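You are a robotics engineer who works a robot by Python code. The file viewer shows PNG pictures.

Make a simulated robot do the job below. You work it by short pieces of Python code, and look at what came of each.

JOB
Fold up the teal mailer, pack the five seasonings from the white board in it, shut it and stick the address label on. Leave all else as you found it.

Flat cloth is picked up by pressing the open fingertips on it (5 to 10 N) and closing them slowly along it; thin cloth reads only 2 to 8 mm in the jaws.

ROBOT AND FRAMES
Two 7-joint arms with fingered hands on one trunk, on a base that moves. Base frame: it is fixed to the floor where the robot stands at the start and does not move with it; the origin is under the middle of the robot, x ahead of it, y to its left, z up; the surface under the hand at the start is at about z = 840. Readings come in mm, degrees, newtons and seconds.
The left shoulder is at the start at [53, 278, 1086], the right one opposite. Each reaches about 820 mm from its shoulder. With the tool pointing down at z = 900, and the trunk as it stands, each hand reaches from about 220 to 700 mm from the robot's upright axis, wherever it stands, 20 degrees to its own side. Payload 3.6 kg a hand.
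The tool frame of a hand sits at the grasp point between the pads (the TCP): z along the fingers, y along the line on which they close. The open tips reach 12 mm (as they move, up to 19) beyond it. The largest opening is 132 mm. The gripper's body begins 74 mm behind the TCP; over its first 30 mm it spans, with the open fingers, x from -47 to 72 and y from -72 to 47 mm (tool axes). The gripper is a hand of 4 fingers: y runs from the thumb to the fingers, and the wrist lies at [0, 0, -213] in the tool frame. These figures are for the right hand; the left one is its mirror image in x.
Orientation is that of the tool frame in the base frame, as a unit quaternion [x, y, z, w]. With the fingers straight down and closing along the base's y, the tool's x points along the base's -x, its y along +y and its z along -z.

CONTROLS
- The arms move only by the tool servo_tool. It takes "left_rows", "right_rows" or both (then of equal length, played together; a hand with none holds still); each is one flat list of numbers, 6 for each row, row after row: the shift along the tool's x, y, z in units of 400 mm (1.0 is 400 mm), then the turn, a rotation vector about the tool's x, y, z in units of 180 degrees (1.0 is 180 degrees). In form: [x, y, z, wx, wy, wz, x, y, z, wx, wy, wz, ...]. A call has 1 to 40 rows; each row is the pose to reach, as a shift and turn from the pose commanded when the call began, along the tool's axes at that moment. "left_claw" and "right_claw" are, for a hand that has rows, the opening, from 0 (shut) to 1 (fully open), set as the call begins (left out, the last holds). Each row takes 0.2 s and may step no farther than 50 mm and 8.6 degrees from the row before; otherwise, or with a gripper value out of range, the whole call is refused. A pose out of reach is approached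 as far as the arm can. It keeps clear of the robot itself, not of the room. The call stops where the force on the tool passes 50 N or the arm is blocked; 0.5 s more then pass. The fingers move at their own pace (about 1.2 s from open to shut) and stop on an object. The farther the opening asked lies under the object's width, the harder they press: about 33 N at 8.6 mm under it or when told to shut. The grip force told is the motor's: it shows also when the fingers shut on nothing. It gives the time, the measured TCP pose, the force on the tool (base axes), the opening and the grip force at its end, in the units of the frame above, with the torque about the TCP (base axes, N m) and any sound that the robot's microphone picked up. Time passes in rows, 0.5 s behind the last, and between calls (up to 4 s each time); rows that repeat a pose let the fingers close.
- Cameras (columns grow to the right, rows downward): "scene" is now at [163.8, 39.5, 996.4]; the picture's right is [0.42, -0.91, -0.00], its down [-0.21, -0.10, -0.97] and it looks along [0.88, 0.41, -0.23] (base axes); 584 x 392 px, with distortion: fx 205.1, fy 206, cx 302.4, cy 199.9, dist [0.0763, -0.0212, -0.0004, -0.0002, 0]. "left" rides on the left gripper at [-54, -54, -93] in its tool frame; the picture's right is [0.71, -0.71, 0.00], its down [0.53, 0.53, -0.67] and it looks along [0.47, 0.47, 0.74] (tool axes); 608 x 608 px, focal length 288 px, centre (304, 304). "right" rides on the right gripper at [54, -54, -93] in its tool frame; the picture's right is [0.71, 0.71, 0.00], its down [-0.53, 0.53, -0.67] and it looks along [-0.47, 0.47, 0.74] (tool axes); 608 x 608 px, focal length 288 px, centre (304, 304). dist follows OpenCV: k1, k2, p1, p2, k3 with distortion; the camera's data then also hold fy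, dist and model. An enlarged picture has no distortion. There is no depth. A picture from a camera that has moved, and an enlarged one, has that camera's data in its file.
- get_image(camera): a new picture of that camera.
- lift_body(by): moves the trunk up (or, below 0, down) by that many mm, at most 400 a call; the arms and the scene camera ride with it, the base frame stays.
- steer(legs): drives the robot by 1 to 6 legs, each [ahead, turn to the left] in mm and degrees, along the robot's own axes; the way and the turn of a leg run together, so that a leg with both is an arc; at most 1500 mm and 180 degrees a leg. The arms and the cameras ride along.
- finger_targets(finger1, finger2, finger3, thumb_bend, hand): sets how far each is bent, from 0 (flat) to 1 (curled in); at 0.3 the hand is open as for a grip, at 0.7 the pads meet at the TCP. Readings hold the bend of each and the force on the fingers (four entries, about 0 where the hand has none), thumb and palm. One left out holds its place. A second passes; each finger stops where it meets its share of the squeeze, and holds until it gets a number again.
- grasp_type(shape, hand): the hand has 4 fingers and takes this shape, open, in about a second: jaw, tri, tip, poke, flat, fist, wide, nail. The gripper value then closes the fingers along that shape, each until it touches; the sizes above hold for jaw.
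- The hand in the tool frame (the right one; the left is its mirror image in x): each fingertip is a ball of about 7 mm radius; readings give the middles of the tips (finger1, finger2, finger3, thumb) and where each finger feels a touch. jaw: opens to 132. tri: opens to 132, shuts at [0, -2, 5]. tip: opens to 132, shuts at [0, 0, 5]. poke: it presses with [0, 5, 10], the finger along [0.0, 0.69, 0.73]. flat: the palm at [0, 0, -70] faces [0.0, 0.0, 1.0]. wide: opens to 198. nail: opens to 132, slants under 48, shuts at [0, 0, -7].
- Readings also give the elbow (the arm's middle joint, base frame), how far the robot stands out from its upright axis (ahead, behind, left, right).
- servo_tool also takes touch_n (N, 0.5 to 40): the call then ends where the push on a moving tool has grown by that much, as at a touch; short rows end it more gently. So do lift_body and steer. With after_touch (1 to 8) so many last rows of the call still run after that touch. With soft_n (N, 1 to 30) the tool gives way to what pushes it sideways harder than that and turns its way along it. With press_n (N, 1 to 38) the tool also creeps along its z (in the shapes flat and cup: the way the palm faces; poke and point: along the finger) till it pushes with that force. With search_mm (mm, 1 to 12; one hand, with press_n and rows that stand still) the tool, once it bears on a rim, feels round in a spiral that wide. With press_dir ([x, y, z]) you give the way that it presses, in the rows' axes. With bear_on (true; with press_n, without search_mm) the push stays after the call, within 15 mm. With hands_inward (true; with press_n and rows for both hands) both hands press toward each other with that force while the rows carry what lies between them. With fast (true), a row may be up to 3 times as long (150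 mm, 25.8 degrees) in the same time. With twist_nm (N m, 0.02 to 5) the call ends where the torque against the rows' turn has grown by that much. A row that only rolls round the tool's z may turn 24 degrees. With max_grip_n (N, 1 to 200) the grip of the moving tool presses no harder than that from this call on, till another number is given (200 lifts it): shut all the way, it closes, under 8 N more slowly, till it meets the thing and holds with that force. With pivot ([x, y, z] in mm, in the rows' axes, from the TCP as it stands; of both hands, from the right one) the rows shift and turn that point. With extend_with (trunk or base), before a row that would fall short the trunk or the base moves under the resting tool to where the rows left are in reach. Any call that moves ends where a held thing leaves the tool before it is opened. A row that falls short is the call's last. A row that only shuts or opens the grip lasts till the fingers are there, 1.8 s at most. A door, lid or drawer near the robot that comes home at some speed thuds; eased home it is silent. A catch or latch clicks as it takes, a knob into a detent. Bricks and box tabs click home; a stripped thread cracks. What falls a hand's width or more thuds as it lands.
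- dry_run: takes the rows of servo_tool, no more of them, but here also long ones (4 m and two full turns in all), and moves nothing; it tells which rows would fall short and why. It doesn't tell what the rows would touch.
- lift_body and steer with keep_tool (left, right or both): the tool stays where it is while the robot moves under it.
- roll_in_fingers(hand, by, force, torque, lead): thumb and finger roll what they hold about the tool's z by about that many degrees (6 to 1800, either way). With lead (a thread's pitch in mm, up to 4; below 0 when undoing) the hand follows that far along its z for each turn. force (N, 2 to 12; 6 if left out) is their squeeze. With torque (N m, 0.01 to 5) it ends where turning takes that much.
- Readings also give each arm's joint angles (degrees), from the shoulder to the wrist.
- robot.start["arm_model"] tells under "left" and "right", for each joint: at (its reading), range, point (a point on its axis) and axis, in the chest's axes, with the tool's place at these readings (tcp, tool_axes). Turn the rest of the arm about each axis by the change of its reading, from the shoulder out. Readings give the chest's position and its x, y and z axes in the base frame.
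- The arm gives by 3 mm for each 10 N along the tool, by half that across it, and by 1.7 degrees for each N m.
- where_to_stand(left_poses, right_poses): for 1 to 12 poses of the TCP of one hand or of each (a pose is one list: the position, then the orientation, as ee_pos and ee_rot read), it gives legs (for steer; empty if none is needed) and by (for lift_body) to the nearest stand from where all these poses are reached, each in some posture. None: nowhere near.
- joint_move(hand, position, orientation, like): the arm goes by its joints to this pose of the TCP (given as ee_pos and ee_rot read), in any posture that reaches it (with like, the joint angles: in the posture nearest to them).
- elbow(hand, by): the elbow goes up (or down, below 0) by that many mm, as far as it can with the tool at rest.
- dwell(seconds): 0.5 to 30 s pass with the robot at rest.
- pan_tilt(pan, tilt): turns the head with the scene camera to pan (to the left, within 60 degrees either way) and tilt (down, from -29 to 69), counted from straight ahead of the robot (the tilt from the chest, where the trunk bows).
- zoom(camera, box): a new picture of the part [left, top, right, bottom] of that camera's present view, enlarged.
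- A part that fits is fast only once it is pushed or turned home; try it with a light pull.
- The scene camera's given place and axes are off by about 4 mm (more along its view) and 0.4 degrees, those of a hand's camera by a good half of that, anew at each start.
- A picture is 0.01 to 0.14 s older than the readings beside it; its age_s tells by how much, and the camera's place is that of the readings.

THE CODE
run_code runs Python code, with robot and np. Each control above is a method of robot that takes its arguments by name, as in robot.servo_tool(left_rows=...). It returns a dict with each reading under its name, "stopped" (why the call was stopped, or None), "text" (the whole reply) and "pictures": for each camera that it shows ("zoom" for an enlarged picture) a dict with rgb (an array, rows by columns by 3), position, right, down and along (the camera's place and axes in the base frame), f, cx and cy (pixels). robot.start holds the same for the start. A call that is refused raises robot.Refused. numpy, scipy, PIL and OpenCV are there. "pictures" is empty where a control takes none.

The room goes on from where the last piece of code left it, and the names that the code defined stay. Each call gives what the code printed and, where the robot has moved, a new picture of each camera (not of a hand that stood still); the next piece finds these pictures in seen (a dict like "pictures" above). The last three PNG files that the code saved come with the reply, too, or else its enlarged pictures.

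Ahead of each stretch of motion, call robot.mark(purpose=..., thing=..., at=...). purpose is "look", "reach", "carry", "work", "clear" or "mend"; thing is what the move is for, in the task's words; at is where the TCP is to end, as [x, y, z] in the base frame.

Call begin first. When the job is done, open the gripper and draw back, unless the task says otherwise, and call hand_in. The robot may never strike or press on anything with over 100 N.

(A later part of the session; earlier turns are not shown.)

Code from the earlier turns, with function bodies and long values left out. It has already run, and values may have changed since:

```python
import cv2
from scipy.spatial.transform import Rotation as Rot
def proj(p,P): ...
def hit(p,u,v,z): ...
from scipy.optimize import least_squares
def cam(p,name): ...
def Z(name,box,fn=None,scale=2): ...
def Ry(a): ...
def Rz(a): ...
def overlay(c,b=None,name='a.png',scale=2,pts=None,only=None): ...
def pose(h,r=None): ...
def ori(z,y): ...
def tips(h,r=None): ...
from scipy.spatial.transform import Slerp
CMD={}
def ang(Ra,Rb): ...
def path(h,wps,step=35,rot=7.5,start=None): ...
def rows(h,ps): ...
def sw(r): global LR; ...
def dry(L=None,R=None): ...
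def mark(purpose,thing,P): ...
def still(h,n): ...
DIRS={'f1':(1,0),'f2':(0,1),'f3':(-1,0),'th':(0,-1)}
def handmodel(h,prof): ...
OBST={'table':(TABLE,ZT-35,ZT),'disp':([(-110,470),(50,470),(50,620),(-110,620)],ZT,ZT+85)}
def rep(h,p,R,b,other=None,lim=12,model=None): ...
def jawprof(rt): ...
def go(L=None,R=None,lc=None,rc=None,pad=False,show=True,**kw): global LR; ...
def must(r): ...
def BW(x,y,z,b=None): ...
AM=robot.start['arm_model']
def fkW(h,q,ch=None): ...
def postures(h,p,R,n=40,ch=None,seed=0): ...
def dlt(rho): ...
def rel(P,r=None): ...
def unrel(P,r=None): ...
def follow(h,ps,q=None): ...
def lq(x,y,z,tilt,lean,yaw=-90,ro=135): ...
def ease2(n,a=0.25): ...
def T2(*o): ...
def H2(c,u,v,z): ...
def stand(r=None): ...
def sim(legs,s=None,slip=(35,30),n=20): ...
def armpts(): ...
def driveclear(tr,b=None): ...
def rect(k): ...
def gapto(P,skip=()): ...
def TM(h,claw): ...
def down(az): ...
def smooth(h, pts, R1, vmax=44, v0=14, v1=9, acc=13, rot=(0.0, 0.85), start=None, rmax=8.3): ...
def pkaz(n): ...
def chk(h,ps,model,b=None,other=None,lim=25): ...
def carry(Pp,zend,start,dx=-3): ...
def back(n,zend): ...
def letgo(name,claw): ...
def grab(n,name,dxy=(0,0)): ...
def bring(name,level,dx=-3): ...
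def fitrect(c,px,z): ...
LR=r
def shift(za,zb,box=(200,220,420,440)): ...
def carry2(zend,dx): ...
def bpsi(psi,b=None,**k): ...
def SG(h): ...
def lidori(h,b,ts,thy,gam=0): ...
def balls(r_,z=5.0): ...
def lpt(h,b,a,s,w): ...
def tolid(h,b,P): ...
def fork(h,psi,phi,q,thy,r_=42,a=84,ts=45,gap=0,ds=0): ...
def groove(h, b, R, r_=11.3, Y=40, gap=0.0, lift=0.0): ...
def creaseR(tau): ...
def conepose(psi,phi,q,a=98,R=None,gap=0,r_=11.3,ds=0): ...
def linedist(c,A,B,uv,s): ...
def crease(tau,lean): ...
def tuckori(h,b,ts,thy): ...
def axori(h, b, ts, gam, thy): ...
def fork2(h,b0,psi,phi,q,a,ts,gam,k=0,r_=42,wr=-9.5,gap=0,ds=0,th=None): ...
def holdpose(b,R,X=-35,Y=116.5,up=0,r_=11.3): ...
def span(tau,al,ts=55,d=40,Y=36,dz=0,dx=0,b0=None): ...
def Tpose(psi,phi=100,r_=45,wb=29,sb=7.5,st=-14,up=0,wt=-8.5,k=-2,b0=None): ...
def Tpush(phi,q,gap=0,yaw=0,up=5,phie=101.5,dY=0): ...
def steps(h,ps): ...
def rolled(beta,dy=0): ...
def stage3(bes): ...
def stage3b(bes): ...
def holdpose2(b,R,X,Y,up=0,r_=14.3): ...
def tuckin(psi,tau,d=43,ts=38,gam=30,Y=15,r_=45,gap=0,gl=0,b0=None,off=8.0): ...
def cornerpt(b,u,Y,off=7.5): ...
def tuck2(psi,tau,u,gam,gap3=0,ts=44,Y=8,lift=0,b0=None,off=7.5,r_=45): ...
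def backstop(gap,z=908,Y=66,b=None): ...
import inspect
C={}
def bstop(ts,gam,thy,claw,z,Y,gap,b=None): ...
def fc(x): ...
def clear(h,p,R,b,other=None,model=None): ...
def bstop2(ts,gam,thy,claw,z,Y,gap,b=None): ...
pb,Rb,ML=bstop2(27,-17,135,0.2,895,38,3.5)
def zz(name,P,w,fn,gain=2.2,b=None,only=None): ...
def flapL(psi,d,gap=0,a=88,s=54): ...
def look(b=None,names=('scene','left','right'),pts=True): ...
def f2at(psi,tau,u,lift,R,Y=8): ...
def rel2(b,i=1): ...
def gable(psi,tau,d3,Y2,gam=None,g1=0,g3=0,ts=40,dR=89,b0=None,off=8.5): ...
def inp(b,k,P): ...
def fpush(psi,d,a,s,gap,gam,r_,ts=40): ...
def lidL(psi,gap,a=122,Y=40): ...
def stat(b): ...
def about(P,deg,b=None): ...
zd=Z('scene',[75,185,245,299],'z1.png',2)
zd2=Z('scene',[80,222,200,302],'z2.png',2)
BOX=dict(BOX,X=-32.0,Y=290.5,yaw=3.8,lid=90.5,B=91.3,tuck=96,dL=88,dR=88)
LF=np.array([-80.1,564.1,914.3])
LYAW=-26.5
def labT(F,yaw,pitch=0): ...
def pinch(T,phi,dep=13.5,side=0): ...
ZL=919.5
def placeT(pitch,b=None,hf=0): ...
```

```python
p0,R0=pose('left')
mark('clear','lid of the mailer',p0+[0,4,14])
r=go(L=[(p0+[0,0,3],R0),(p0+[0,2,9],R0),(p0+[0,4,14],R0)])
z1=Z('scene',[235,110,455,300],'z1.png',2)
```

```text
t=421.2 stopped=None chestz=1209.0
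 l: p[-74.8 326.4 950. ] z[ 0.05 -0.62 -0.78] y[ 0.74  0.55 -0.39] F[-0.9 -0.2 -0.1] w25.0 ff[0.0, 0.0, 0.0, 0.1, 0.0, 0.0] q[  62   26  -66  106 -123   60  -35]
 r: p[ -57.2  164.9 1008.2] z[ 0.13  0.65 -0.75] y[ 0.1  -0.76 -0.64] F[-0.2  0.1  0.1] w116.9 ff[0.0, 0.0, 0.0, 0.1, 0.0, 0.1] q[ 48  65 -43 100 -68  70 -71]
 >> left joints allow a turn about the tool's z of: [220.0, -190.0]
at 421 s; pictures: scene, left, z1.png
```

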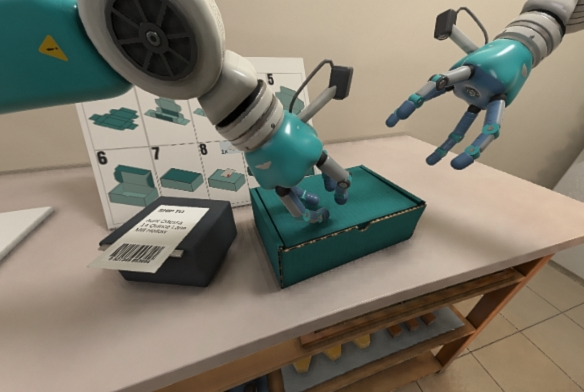

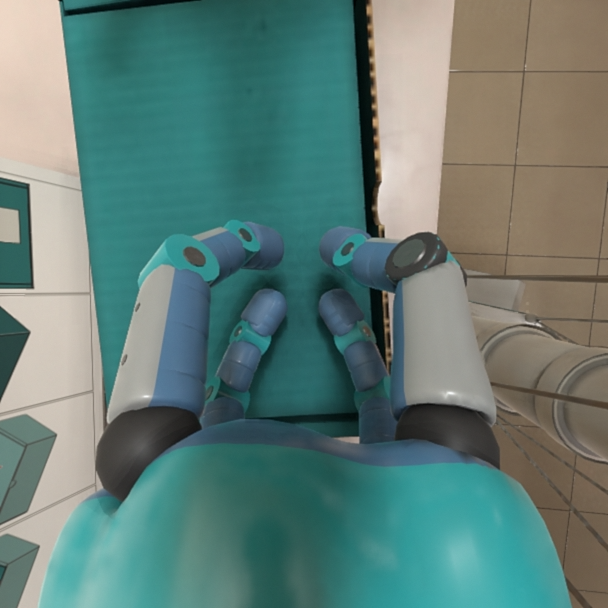

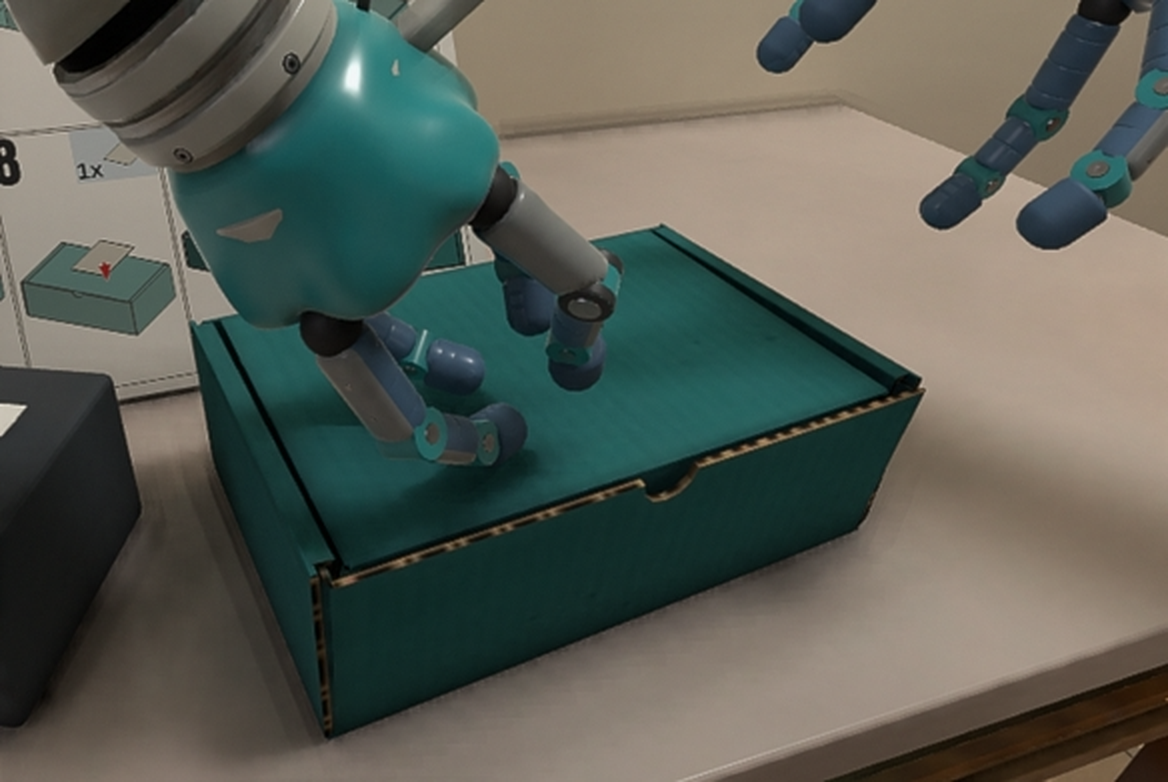

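```python
def TM(rt):
    side=[(36,-82),(70,-46),(88,-28),(96,-12)]
    ks=list(DIRS);return handmodel('left',{k:(jawprof(rt) if DIRS[k][0]==0 else side) for k in ks})
OBST['disp']=([(-81,494),(17,448),(72,554),(-24,602)],840.,914.)
OBST['bar']=([(-80,509.5),(-73,506),(-28.5,594),(-35.6,597.6)],910.,914.)
OBST['label']=([(-62.7,597.8),(-97.5,530.4),(5,479.4),(39.7,546.9)],914.,914.6)
uL=Rz(LYAW)[:,0]
for phi in (40,45,50):
    P1=pinch(labT(LF,LYAW),phi);P0=(P1[0]-uL*30,P1[1]);P2=(P1[0]-uL*35+[0,0,45],P1[1]);P3=pinch(placeT(22),phi)
    Rm=Slerp([0,1],Rot.from_matrix([CMD['left'][1],P1[1]]))(0.55).as_matrix();Pm=np.array([-105,490,1005.])
    A=smooth('left',[(-82,370,985),Pm],Rm,v0=12,v1=12,rot=(0.15,1.0))
    B_=smooth('left',[(-112,570,975),(-108,582,935),P0[0]],P1[1],start=A[-1],v0=14,v1=7,rot=(0,0.65))
    Cc=path('left',[P1,P2],start=B_[-1]);D_=smooth('left',[(-105,430,990),(-85,300,995),P3[0]],P3[1],start=Cc[-1],rot=(0.1,0.85))
    al=A+B_+Cc+D_;fo=follow('left',al)
    print('phi',phi,len(A),len(B_),len(al),'max joint step',np.abs(np.diff([f[0] for f in fo],axis=0)).max(0).round(0))
    for i in (len(A)-1,len(A+B_)-1,len(A+B_+Cc)-1,len(al)-1): print('   ',fo[i][0].round(0),round(fo[i][1],3))
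    chk('left',A,ML);chk('left',A[-1:],TM(73));chk('left',B_,TM(20));chk('left',[P1],TM(14));chk('left',D_,TM(7.2))
    r=robot.dry_run(left_rows=rows('left',al[:40]));print(r['text'].split('left fingertips')[0])
```

```text
phi 40 8 8 30 max joint step [10. 25. 13.  8. 16. 25. 13.]
    [  22.   57.  -44.  139. -128.   31.  -18.] 0.0
    [   4.   63.  -57.  121. -132.  -23.  -12.] 0.001
    [  -0.   66.  -49.  129. -127.  -17.  -15.] 0.0
    [  -9.  -20.  -34.  100. -161.   22.  -23.] 0.348
8 rows [('lid', (18.6, 'f3d', 0))]
1 rows [('bar', (19.2, 'f2d', 0)), ('label', (19.5, 'f2d', 0)), ('disp', (20.6, 'f2d', 0))]
8 rows [('label', (18.2, 'f2d', 6)), ('disp', (18.2, 'f1d', 7)), ('table', (23.4, 'wrist', 7))]
1 rows [('label', (5.4, 'thm', 0)), ('bar', (7.5, 'f2d', 0)), ('disp', (11.1, 'f2d', 0)), ('table', (18.3, 'wrist', 0))]
11 rows [('lid', (11.1, 'f1d', 10)), ('F', (13.3, 'f2p', 10)), ('tuck', (15.3, 'f2p', 10))]
every row is in reach

phi 45 8 8 30 max joint step [13. 11. 12.  8. 44. 18. 45.]
    [  24.   59.  -45.  137. -121.   30.  -24.] 0.0
    [  21.   68.  -76.  119. -125.  -33.  -14.] 0.0
    [  20.   74.  -71.  128. -119.  -29.  -17.] 0.0
    [ 40.   6. -72. 103. -27. -67. -96.] 0.001
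8 rows [('lid', (18.5, 'f3d', 0))]
1 rows [('bar', (19.1, 'f2d', 0)), ('label', (19.5, 'f2d', 0)), ('disp', (20.2, 'f2d', 0))]
8 rows [('disp', (13.7, 'f1d', 7)), ('label', (18.3, 'f2d', 6)), ('table', (19.1, 'wrist', 7)), ('bar', (23.5, 'f1d', 7))]
1 rows [('label', (5.4, 'thm', 0)), ('bar', (7.5, 'f2d', 0)), ('disp', (11.1, 'f2d', 0)), ('table', (18.3, 'wrist', 0))]
11 rows [('lid', (8.2, 'f1d', 10)), ('F', (12.4, 'f2p', 10)), ('tuck', (14.4, 'f2p', 10))]
every row is in reach

phi 50 8 8 30 max joint step [21. 10. 24.  7. 23. 25. 26.]
    [  27.   60.  -46.  136. -112.   29.  -30.] 0.0
    [ -13.   40.  -21.  115.  -51.   37. -100.] 0.001
    [-13.  46. -20. 123. -52.  31. -93.] 0.0
    [ 44.  10. -76. 105. -25. -63. -90.] 0.001
8 rows [('lid', (18.3, 'f3d', 0))]
1 rows [('bar', (18.9, 'f2d', 0)), ('label', (19.5, 'f2d', 0)), ('disp', (19.9, 'f2d', 0))]
8 rows [('disp', (8.5, 'f1d', 7)), ('label', (18.3, 'f2d', 6)), ('table', (18.3, 'wrist', 7)), ('bar', (20.0, 'f1d', 6))]
1 rows [('label', (5.4, 'thm', 0)), ('bar', (7.5, 'f2d', 0)), ('disp', (8.5, 'f1d', 0)), ('table', (18.3, 'wrist', 0))]
11 rows [('lid', (5.5, 'f1d', 10)), ('F', (11.8, 'f2p', 10)), ('tuck', (13.6, 'f2p', 10))]
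every row is in reach
at 421 s; pictures: scene
```

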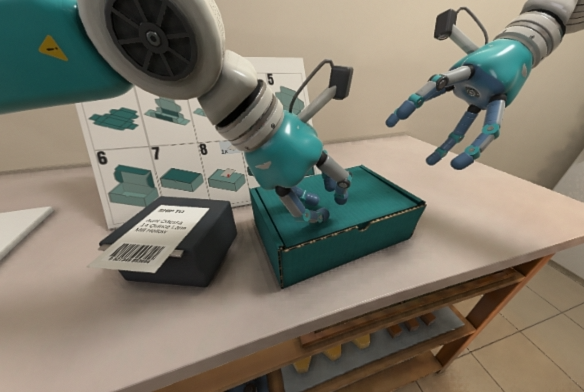

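```python
r=robot.get_image(camera='scene');C['scene']=cam(r['pictures']['scene'],'scene')
zb_=Z('scene',[0,190,120,270],'z1.png',2)
print([hit(C['scene'],u/2,v/2,850).round(0) for u,v in((107,417),(0,426),(0,520))])
P1=pinch(labT(LF,LYAW),45);print(P1[0]-213*P1[1][:,2],P1[0]-uL*30-213*P1[1][:,2])
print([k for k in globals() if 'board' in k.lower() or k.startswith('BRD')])
```

```text
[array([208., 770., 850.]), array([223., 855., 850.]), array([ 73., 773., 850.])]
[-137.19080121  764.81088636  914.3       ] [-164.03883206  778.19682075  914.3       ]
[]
at 421 s; pictures: z1.png
```

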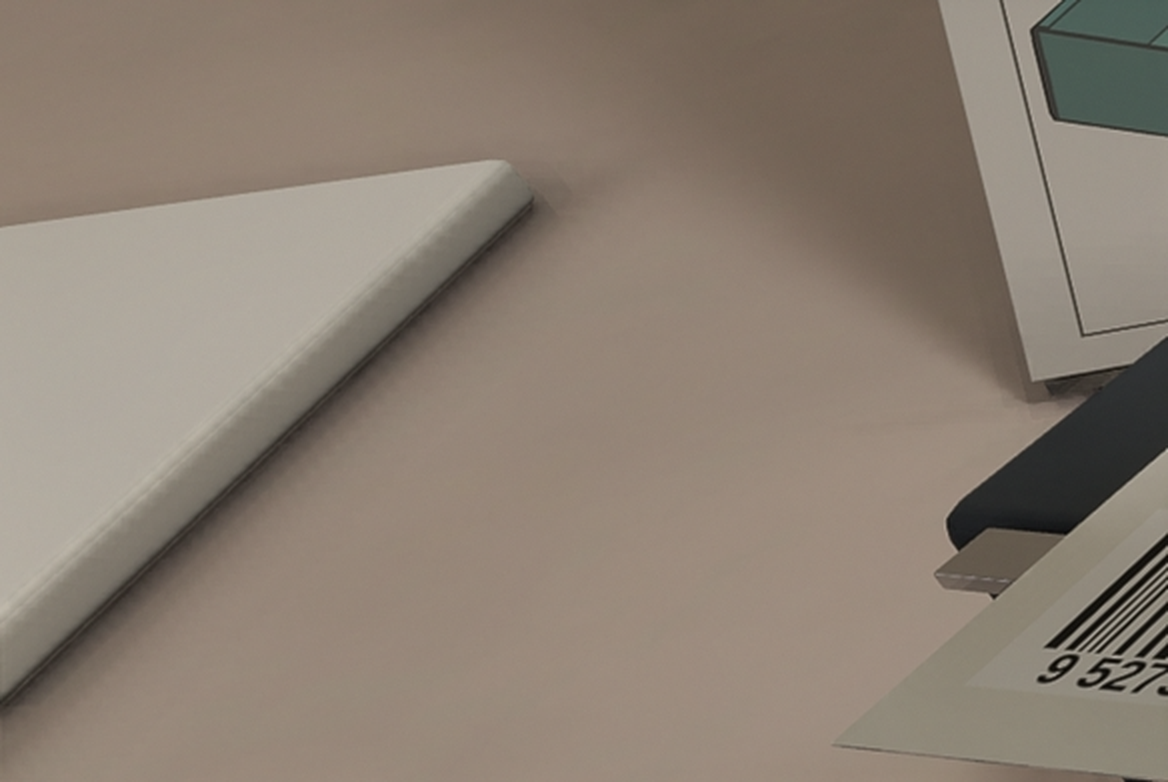

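```python
def pinch(T,phi,dep=13.5,side=0,tilt=0):
    F,M=T;z=M@Rz(-phi)@Ry(tilt)[:,0];R=ori(z,-M[:,2]);return (F+M@[dep,side,0]-5*z,R)
P1=pinch(labT(LF,LYAW),45,tilt=4);P0=(P1[0]-uL*30,P1[1])
Rm=Slerp([0,1],Rot.from_matrix([CMD['left'][1],P1[1]]))(0.55).as_matrix();Pm=np.array([-108,490,1008.])
A=smooth('left',[(-82,370,987),Pm],Rm,v0=12,v1=12,rot=(0.15,1.0))
mark('reach','address label',P1[0])
must(go(L=A,show=False))
r=robot.grasp_type(shape='tip',hand='left');sw(r);print(r['left_fingertips'],r['left_bend'])
look(BOX,('left',))
```

```text
t=424.7 stopped=None chestz=1209.0
 l: p[-109.1  491.9 1007.3] z[ 0.12 -0.91 -0.4 ] y[ 0.33  0.42 -0.84] F[-0.9 -1.4 -0.3] w131.0 ff[0.1, 0.0, 0.0, 0.0, 0.0, 0.0] q[  24   58  -44  140 -123   34  -20]
 r: p[ -57.3  164.9 1008.2] z[ 0.13  0.65 -0.75] y[ 0.1  -0.76 -0.64] F[ 0.4 -0.  -0.2] w116.9 ff[0.0, 0.1, 0.1, 0.0, 0.0, 0.1] q[ 48  65 -43 100 -68  70 -71]
[[-92.8, -0.2, -6.1], [0.2, 72.6, 6.5], [88.5, 0.8, -4.3], [-0.3, -72.4, 6.0]] [0.09, 0.31, 0.12, 0.31]
at 425 s; pictures: scene, left, o_left.png
```

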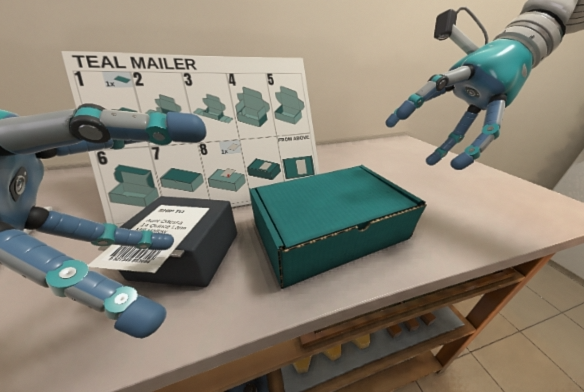

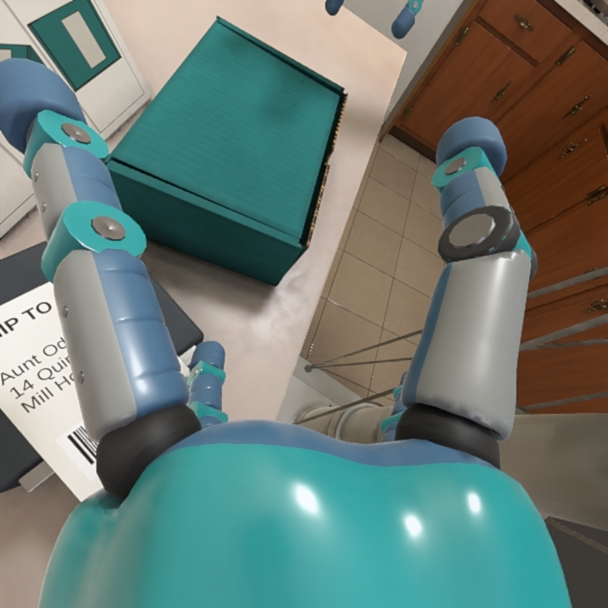

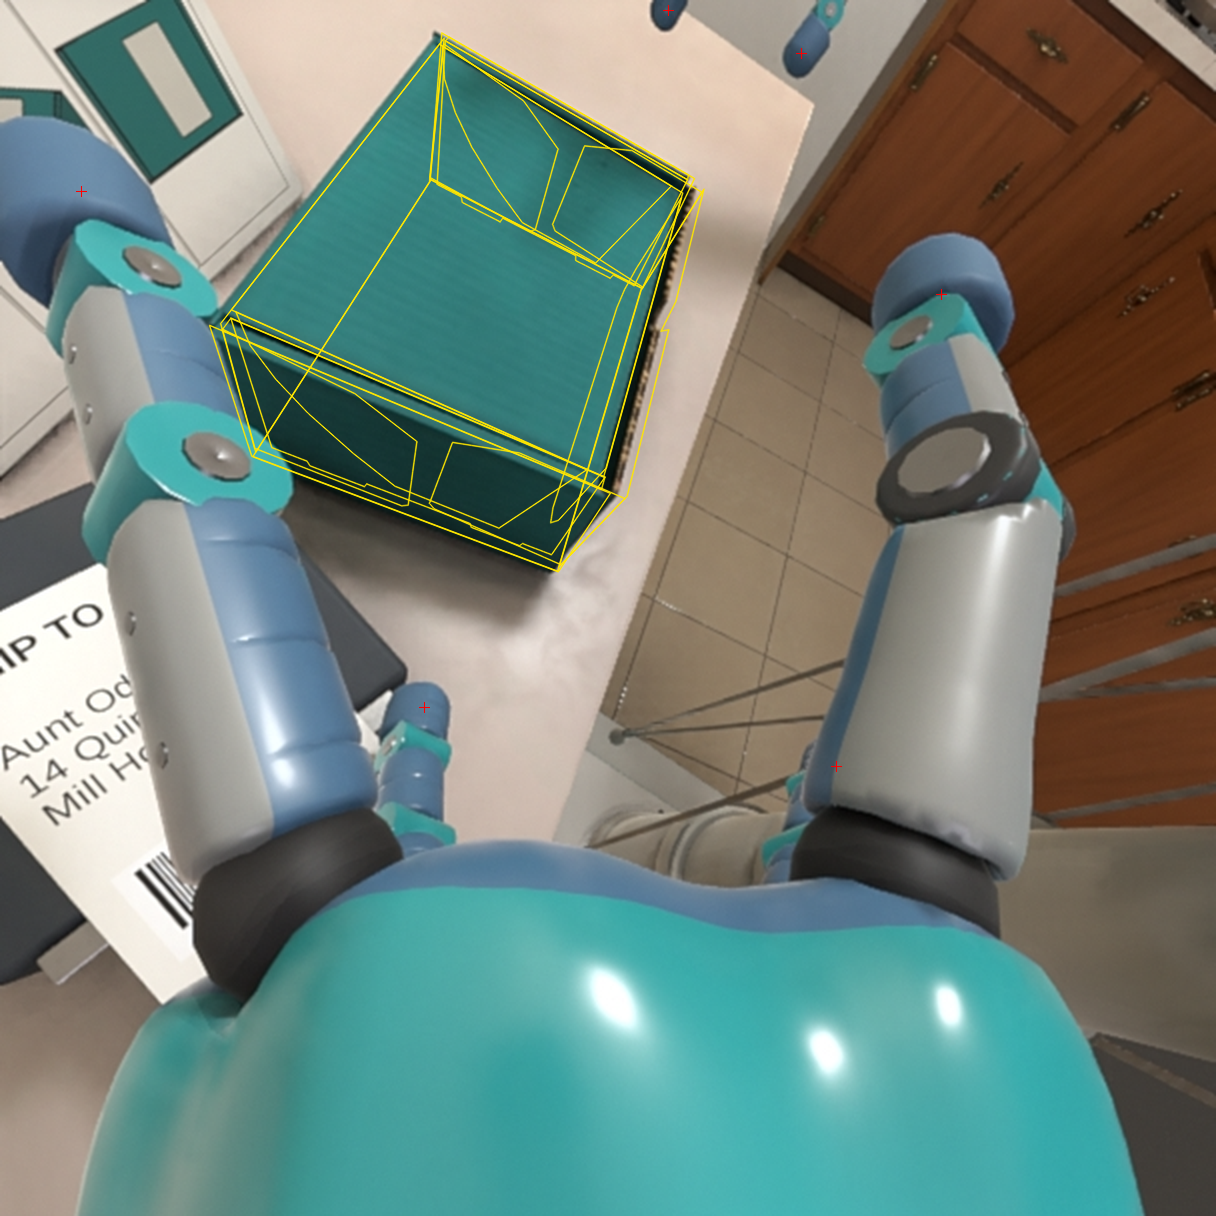

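```python
z1=Z('scene',[240,155,440,295],'z1.png',2)
zc=Z('scene',[275,145,325,185],'z2.png',2)
zl=Z('left',[90,5,380,295],'z3.png',2)
```

```text
at 425 s; pictures: z1.png, z2.png, z3.png
```

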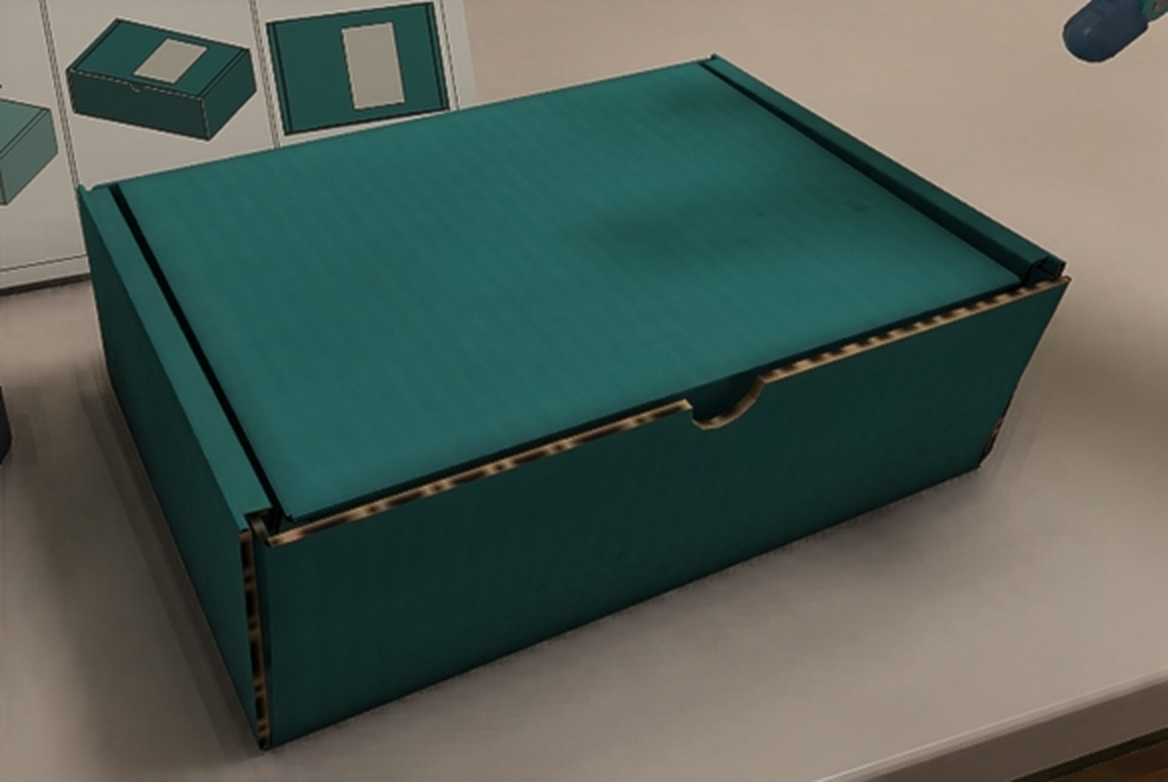

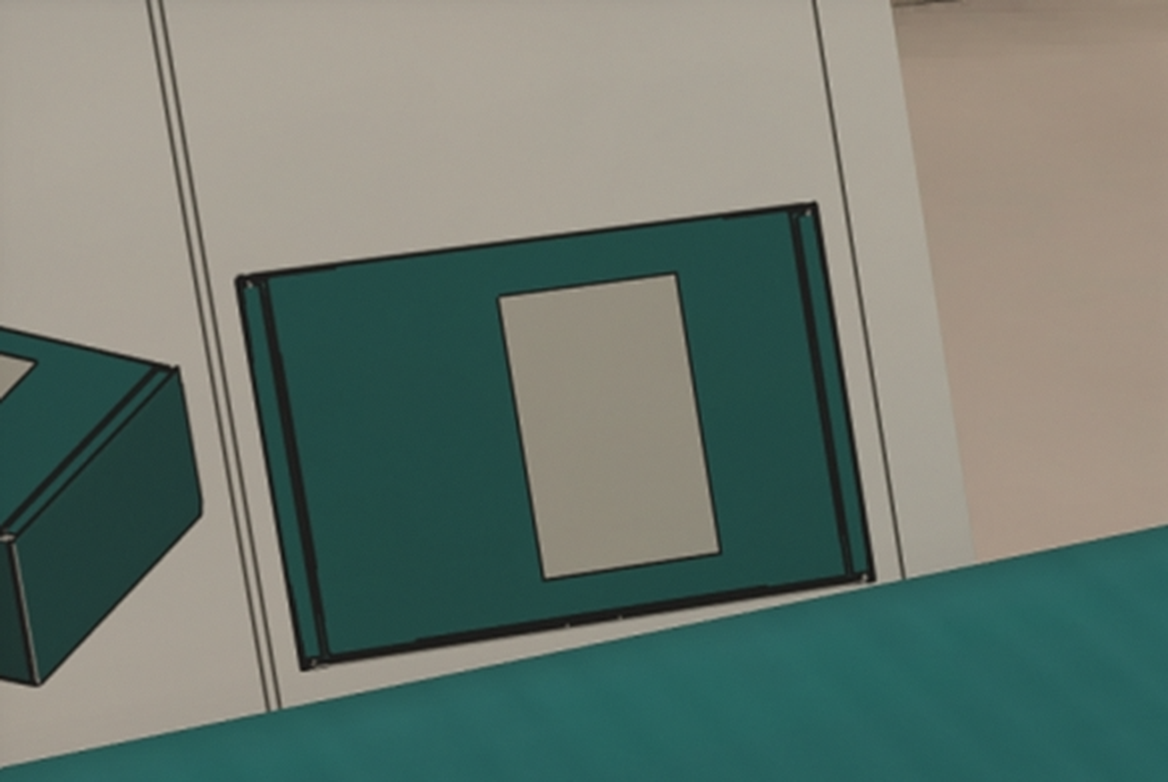

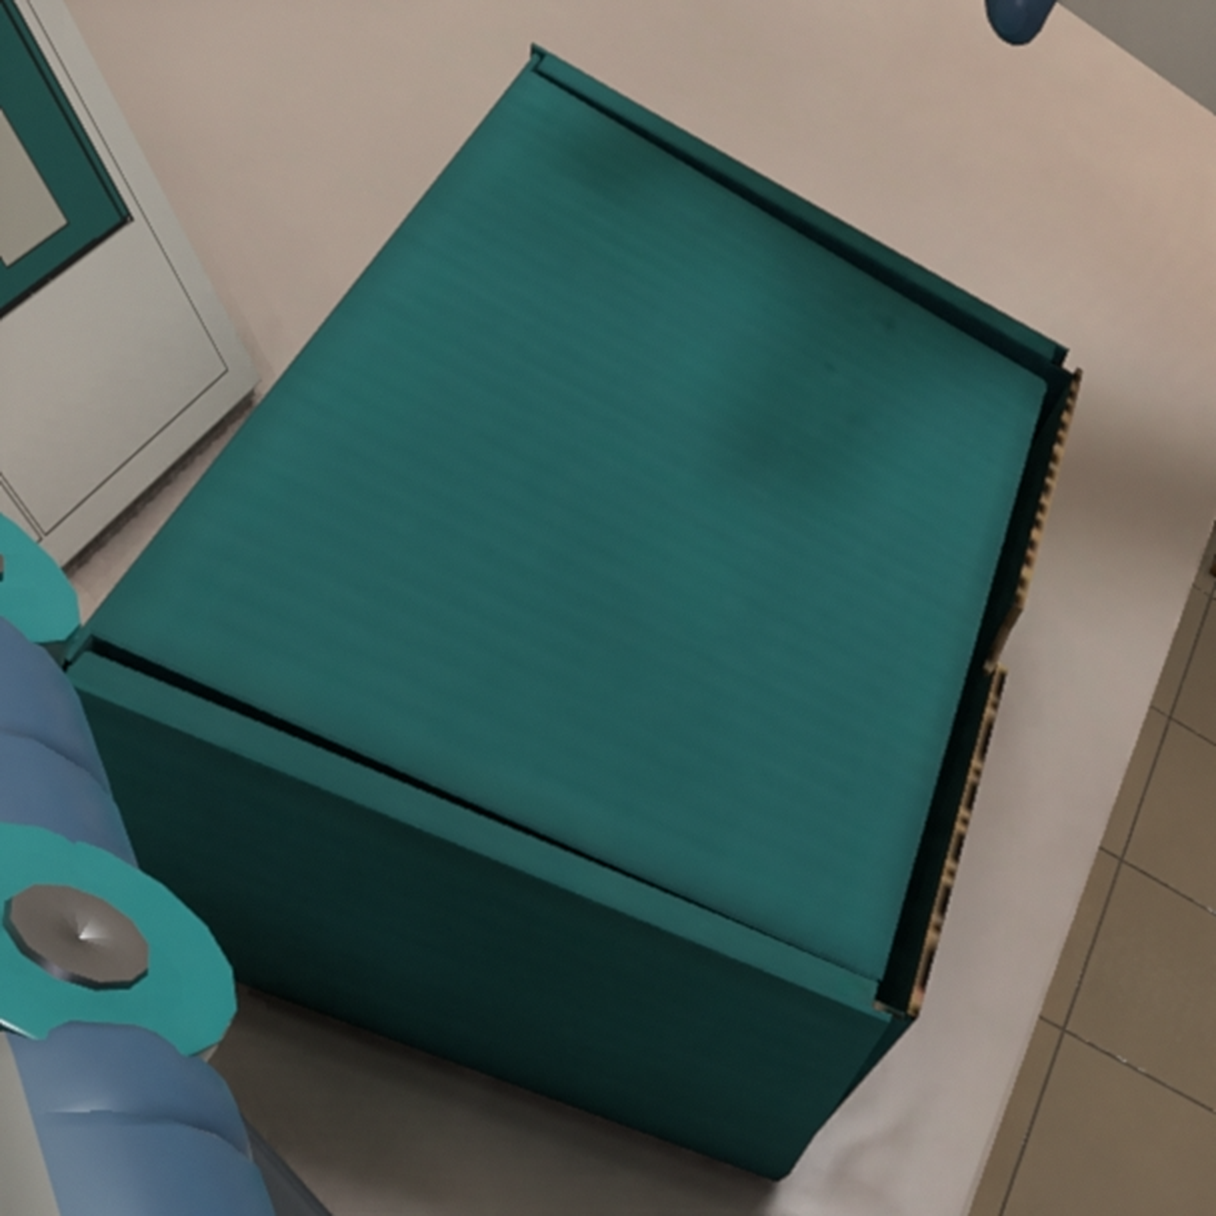

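```python
def tri(obs):
    f=lambda P:np.concatenate([proj(c,P)*2-np.array(uv) for c,uv in obs]);s=least_squares(f,[-30,300,920.]);return s.x.round(1),np.abs(s.fun).max().round(1)
LC=[tri([(z1,a),(zl,b)]) for a,b in(((120,183),(96,634)),((700,62),(533,66)),((1022,282),(1046,384)),((288,517),(880,970)))]
print(LC)
Hc=cv2.getPerspectiveTransform(np.float32([(237,277),(816,203),(874,580),(303,669)]),np.float32([(77.5,121),(77.5,-121),(-77.5,-121),(-77.5,121)]))
q=cv2.perspectiveTransform(np.float32([[(498,297),(676,273),(720,552),(544,580)]]),Hc)[0];print(q.round(1),q.mean(0))
def TM(rt):
    side=[(36,-82),(68,-43),(86,-22),(96,-8)]
    return handmodel('left',{k:(jawprof(rt) if DIRS[k][0]==0 else side) for k in DIRS})
OBST['board']=([(-125,765),(210,765),(210,1000),(-125,1000)],840.,851.)
B_=smooth('left',[(-114,575,980),(-110,588,938),P0[0]],P1[1],v0=14,v1=7,rot=(0,0.65))
chk('left',B_,TM(20));chk('left',B_[:3],TM(73));print([rep('left',*P,BOX,model=TM(20),lim=25) for P in B_]);print(rep('left',*P1,BOX,model=TM(20),lim=25))
_=dry(L=B_+[P1])
```

```text
[(array([ 39.3, 401.8, 915.8]), np.float64(2.7)), (array([ 55.7, 177.4, 916.3]), np.float64(0.3)), (array([-95.7, 169.2, 911.4]), np.float64(0.4)), (array([-110.4,  391. ,  912.9]), np.float64(3.6))]
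[[ 56.7  17.9]
 [ 56.9 -57.2]
 [-56.7 -57.2]
 [-57.2  17.8]] [ -0.07499123 -19.672146  ]
8 rows [('disp', (10.9, 'f1d', 7)), ('label', (17.7, 'thd', 7)), ('bar', (21.2, 'f1d', 7))]
3 rows [('label', (13.7, 'f2d', 1)), ('bar', (24.5, 'f2d', 0))]
['', '', '', '', '', 'disp/f1d:24.1', 'disp/f1d:13.3 disp/f1m:18.6 label/f2d:19.8 bar/f1d:22.6 label/thd:24.1 bar/f1m:24.5', 'disp/f1d:10.9 disp/f1m:14.2 label/thd:17.7 label/f2d:19.0 bar/f1d:21.2 bar/f1m:21.8']
label/f2m:10.1 disp/f1d:10.9 label/f2d:11.1 disp/f2d:12.1 label/thd:12.4 bar/f2d:12.5 label/thm:12.6
every row is in reach
left fingertips at the last pose, as now bent (base frame): [[372.0, 526.0, 916.0], [305.0, 462.0, 843.0], [232.0, 409.0, 916.0], [312.0, 455.0, 987.0]]
at 425 s; pictures: scene
```

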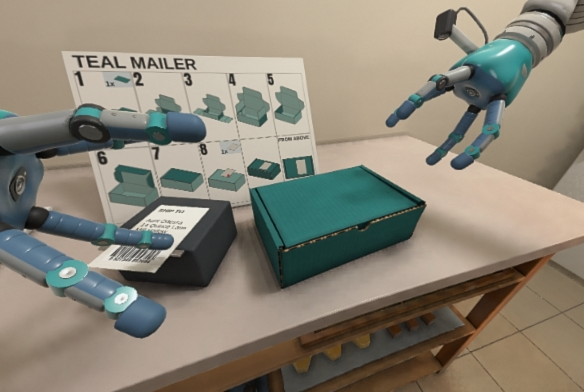

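```python
PHI=44
P1=pinch(labT(LF,LYAW),PHI,side=3,tilt=4);P0=(P1[0]-uL*30,P1[1])
B_=smooth('left',[(-114,577,980),(-110,591,938),P0[0]],P1[1],v0=14,v1=7,rot=(0,0.65))
r=go(L=B_,lc=0.18);print(r['left_fingertips'])
LQ=lambda T:[T[0]+T[1]@np.array([x,y,0.]) for x,y in((0,38.1),(0,-38.1),(114.3,-38.1),(114.3,38.1))]
for n in('scene','left'):
    C[n]=cam(robot.get_image(camera=n)['pictures'][n],n);overlay(C[n],None,f'o_{n}.png',2,LQ(labT(LF,LYAW))+list(tips('left')))
```

```text
t=426.8 stopped=None chestz=1208.5
 l: p[-95.3 577.3 914.2] z[ 0.33 -0.94 -0.07] y[-0.02  0.07 -1.  ] F[-0.5 -1.3 -0.2] w27.0 ff[0.0, 0.0, 0.0, 0.0, 0.0, 0.0] q[  14   69  -66  122 -125  -23  -14]
 r: p[ -57.4  164.8 1008.3] z[ 0.13  0.65 -0.75] y[ 0.1  -0.76 -0.64] F[ 0.2 -0.6 -0.5] w116.9 ff[0.0, 0.1, 0.0, 0.1, 0.0, 0.0] q[ 48  65 -43 100 -68  70 -71]
 >> left joints allow a turn about the tool's z of: [190.0, -200.0]
[[-93.1, 0.3, -6.7], [-0.3, 13.1, 3.2], [94.8, -0.3, -7.8], [-0.9, -19.9, 3.5]]
at 427 s; pictures: scene, left, o_scene.png, o_left.png
```

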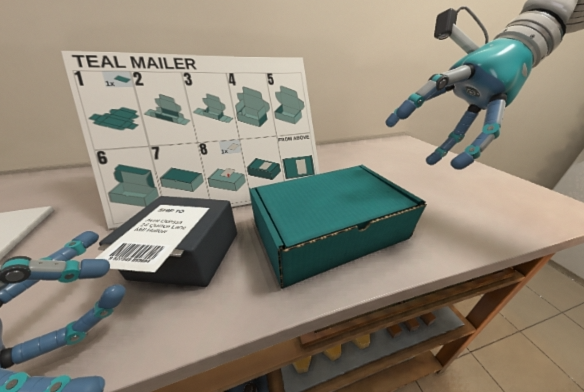

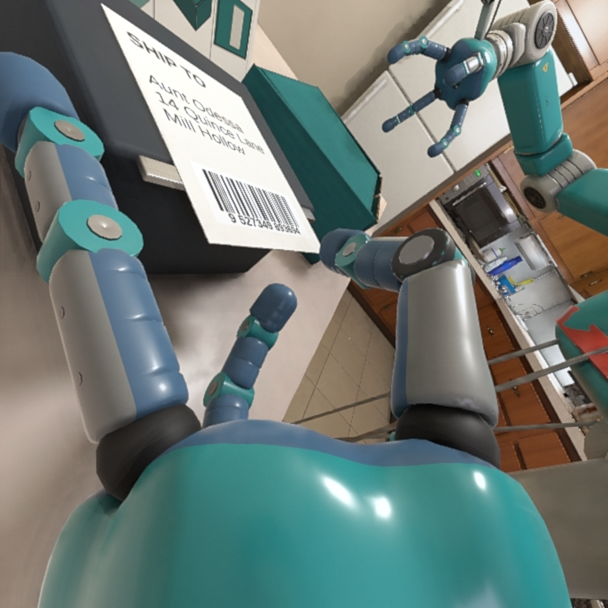

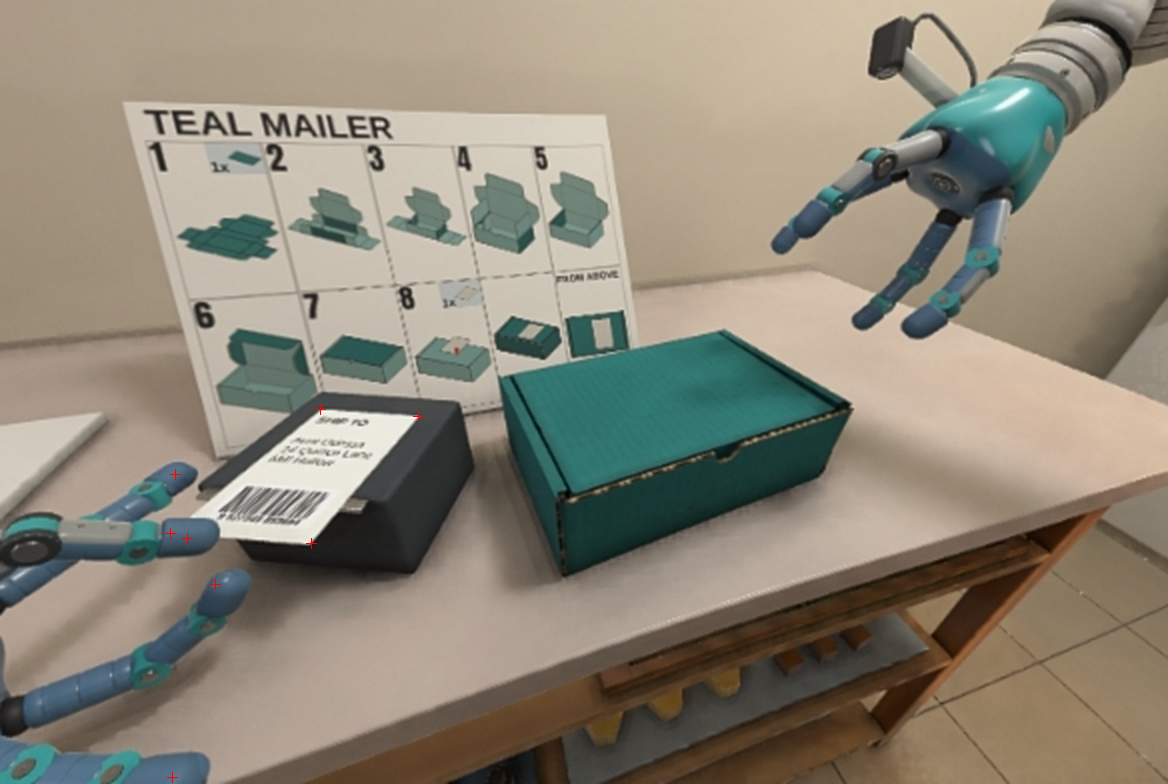

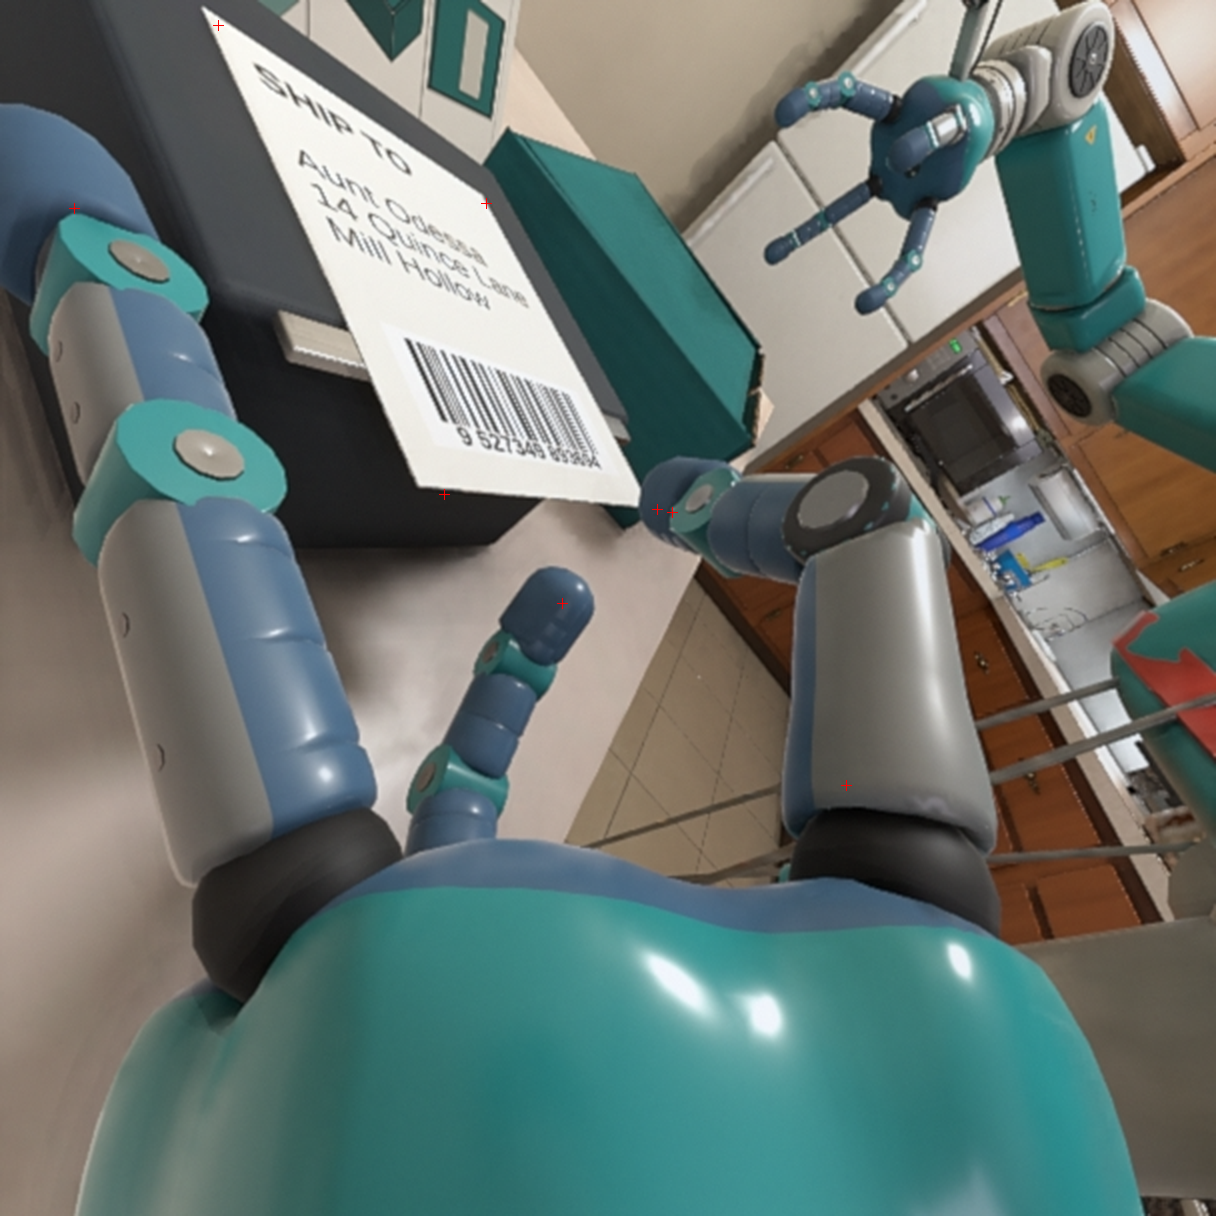

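```python
cl=C['left']
uvl=[(417,486),(643,506),(486,195),(201,7)];uvs=[(104,544),(541,592),(891,162),(572,138)]
def fl(x,ws=0.3):
    Q=np.array([x[:3]+Rz(x[3])@np.array([a*x[4],b*x[4],0.]) for a,b in((0,38.1),(0,-38.1),(114.3,-38.1),(114.3,38.1))])
    return np.r_[(proj(cl,Q)*2-uvl).ravel(),ws*(proj(zd,Q)*2-uvs).ravel(),(x[4]-1)*(1e4 if ws==0 else 100)]
for ws in (0,0.3):
    s=least_squares(fl,[*LF,LYAW,1],kwargs=dict(ws=ws));print(ws,s.x.round(2),s.fun.round(0))
print('bar',[hit(cl,u/2,v/2,s.x[2]-0.5).round(1) for u,v in((291,344),(626,425))])
print(pose('left')[0],tips('left').round(1))
```

```text
0 [-76.93 568.27 914.6  -27.62   1.  ] [-0. -3.  6.  1. -6.  3. -1.  1. -0. -0. -0. -0. -0. -0. -0. -0.  0.]
0.3 [-76.93 566.14 913.37 -27.45   1.01] [ 1. -2.  5.  1. -7.  3. -1.  2. -2. -2. -1. -2.  2. -2.  1. -2.  1.]
bar [array([-31.1, 599.3, 912.9]), array([-74.2, 502.8, 912.9])]
[-95.27252895 577.34768141 914.2       ] [[  -9.8  614.8  914.3]
 [ -94.2  575.3  900.9]
 [-187.2  553.   915.2]
 [ -92.8  573.   933.8]]
at 427 s; pictures: none, as the robot has not moved
```

```python
LF=np.array([-76.9,567.2,914.0]);LYAW=-27.4;uL=Rz(LYAW)[:,0]
P1=pinch(labT(LF,LYAW),PHI-0.9,dep=13,side=1,tilt=4);P1=(P1[0]+[0,0,-1.3],P1[1]);print(P1[0],ang(P1[1],CMD['left'][1]))
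p0=CMD['left'][0]
must(go(L=[(p0+(P1[0]-p0)*t,P1[1]) for t in (0.3,0.65,0.9,1)],show=False))
sw(LR)
r=go(L=still('left',3),lc=0,max_grip_n=15);print(r['left_fingertips'],r['left_gripper_force'])
zd2=Z('scene',[60,195,220,302],'z1.png',2);zl=Z('left',[180,120,420,360],'z2.png',2)
```

```text
[-66.56316882 566.8069445  913.04878237] 0.10388424391085957
t=428.1 stopped=None chestz=1208.5
 l: p[-66.4 566.1 916.1] z[ 0.33 -0.94 -0.07] y[-0.03  0.07 -1.  ] F[ 0.5 -0.4 -0.9] w23.7 ff[0.0, 0.0, 0.0, 0.1, 0.0, 0.0] q[  19   67  -67  118 -125  -22  -10]
 r: p[ -57.4  164.9 1008.2] z[ 0.13  0.65 -0.75] y[ 0.1  -0.76 -0.64] F[1.  0.4 0.4] w116.9 ff[0.0, 0.0, 0.0, 0.0, 0.0, 0.1] q[ 48  65 -43 100 -68  70 -71]
 >> left joints allow a turn about the tool's z of: [190.0, -200.0]
t=430.0 stopped=None chestz=1208.5
 l: p[-67.3 565.2 915.7] z[ 0.33 -0.94 -0.07] y[-0.03  0.07 -1.  ] F[ 0.4 -2.9  1.3] w0.0 ff[0.2, 11.4, 0.0, 0.1, 12.8, 0.0] q[  19   67  -67  118 -125  -22  -10]
 r: p[ -57.4  164.7 1008.2] z[ 0.13  0.65 -0.75] y[ 0.1  -0.76 -0.64] F[-0.1 -0.8  0.4] w116.9 ff[0.0, 0.0, 0.0, 0.0, 0.0, 0.1] q[ 48  65 -43 100 -68  70 -71]
 >> left_mean force: [0.83, -0.61, 0.18]
 >> left_touch: [-, [0.5, -0.9, 4.1], -, [-0.2, -0.7, 5.1]]
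 >> right_mean force: [-0.06, -0.24, -0.08]
 >> left joints allow a turn about the tool's z of: [190.0, -200.0]
[[-86.1, 0.6, -0.6], [-0.1, 3.4, 4.2], [85.9, -0.5, -0.4], [-0.3, -4.5, 4.2]] 15.0
at 430 s; pictures: scene, left, z1.png, z2.png
```

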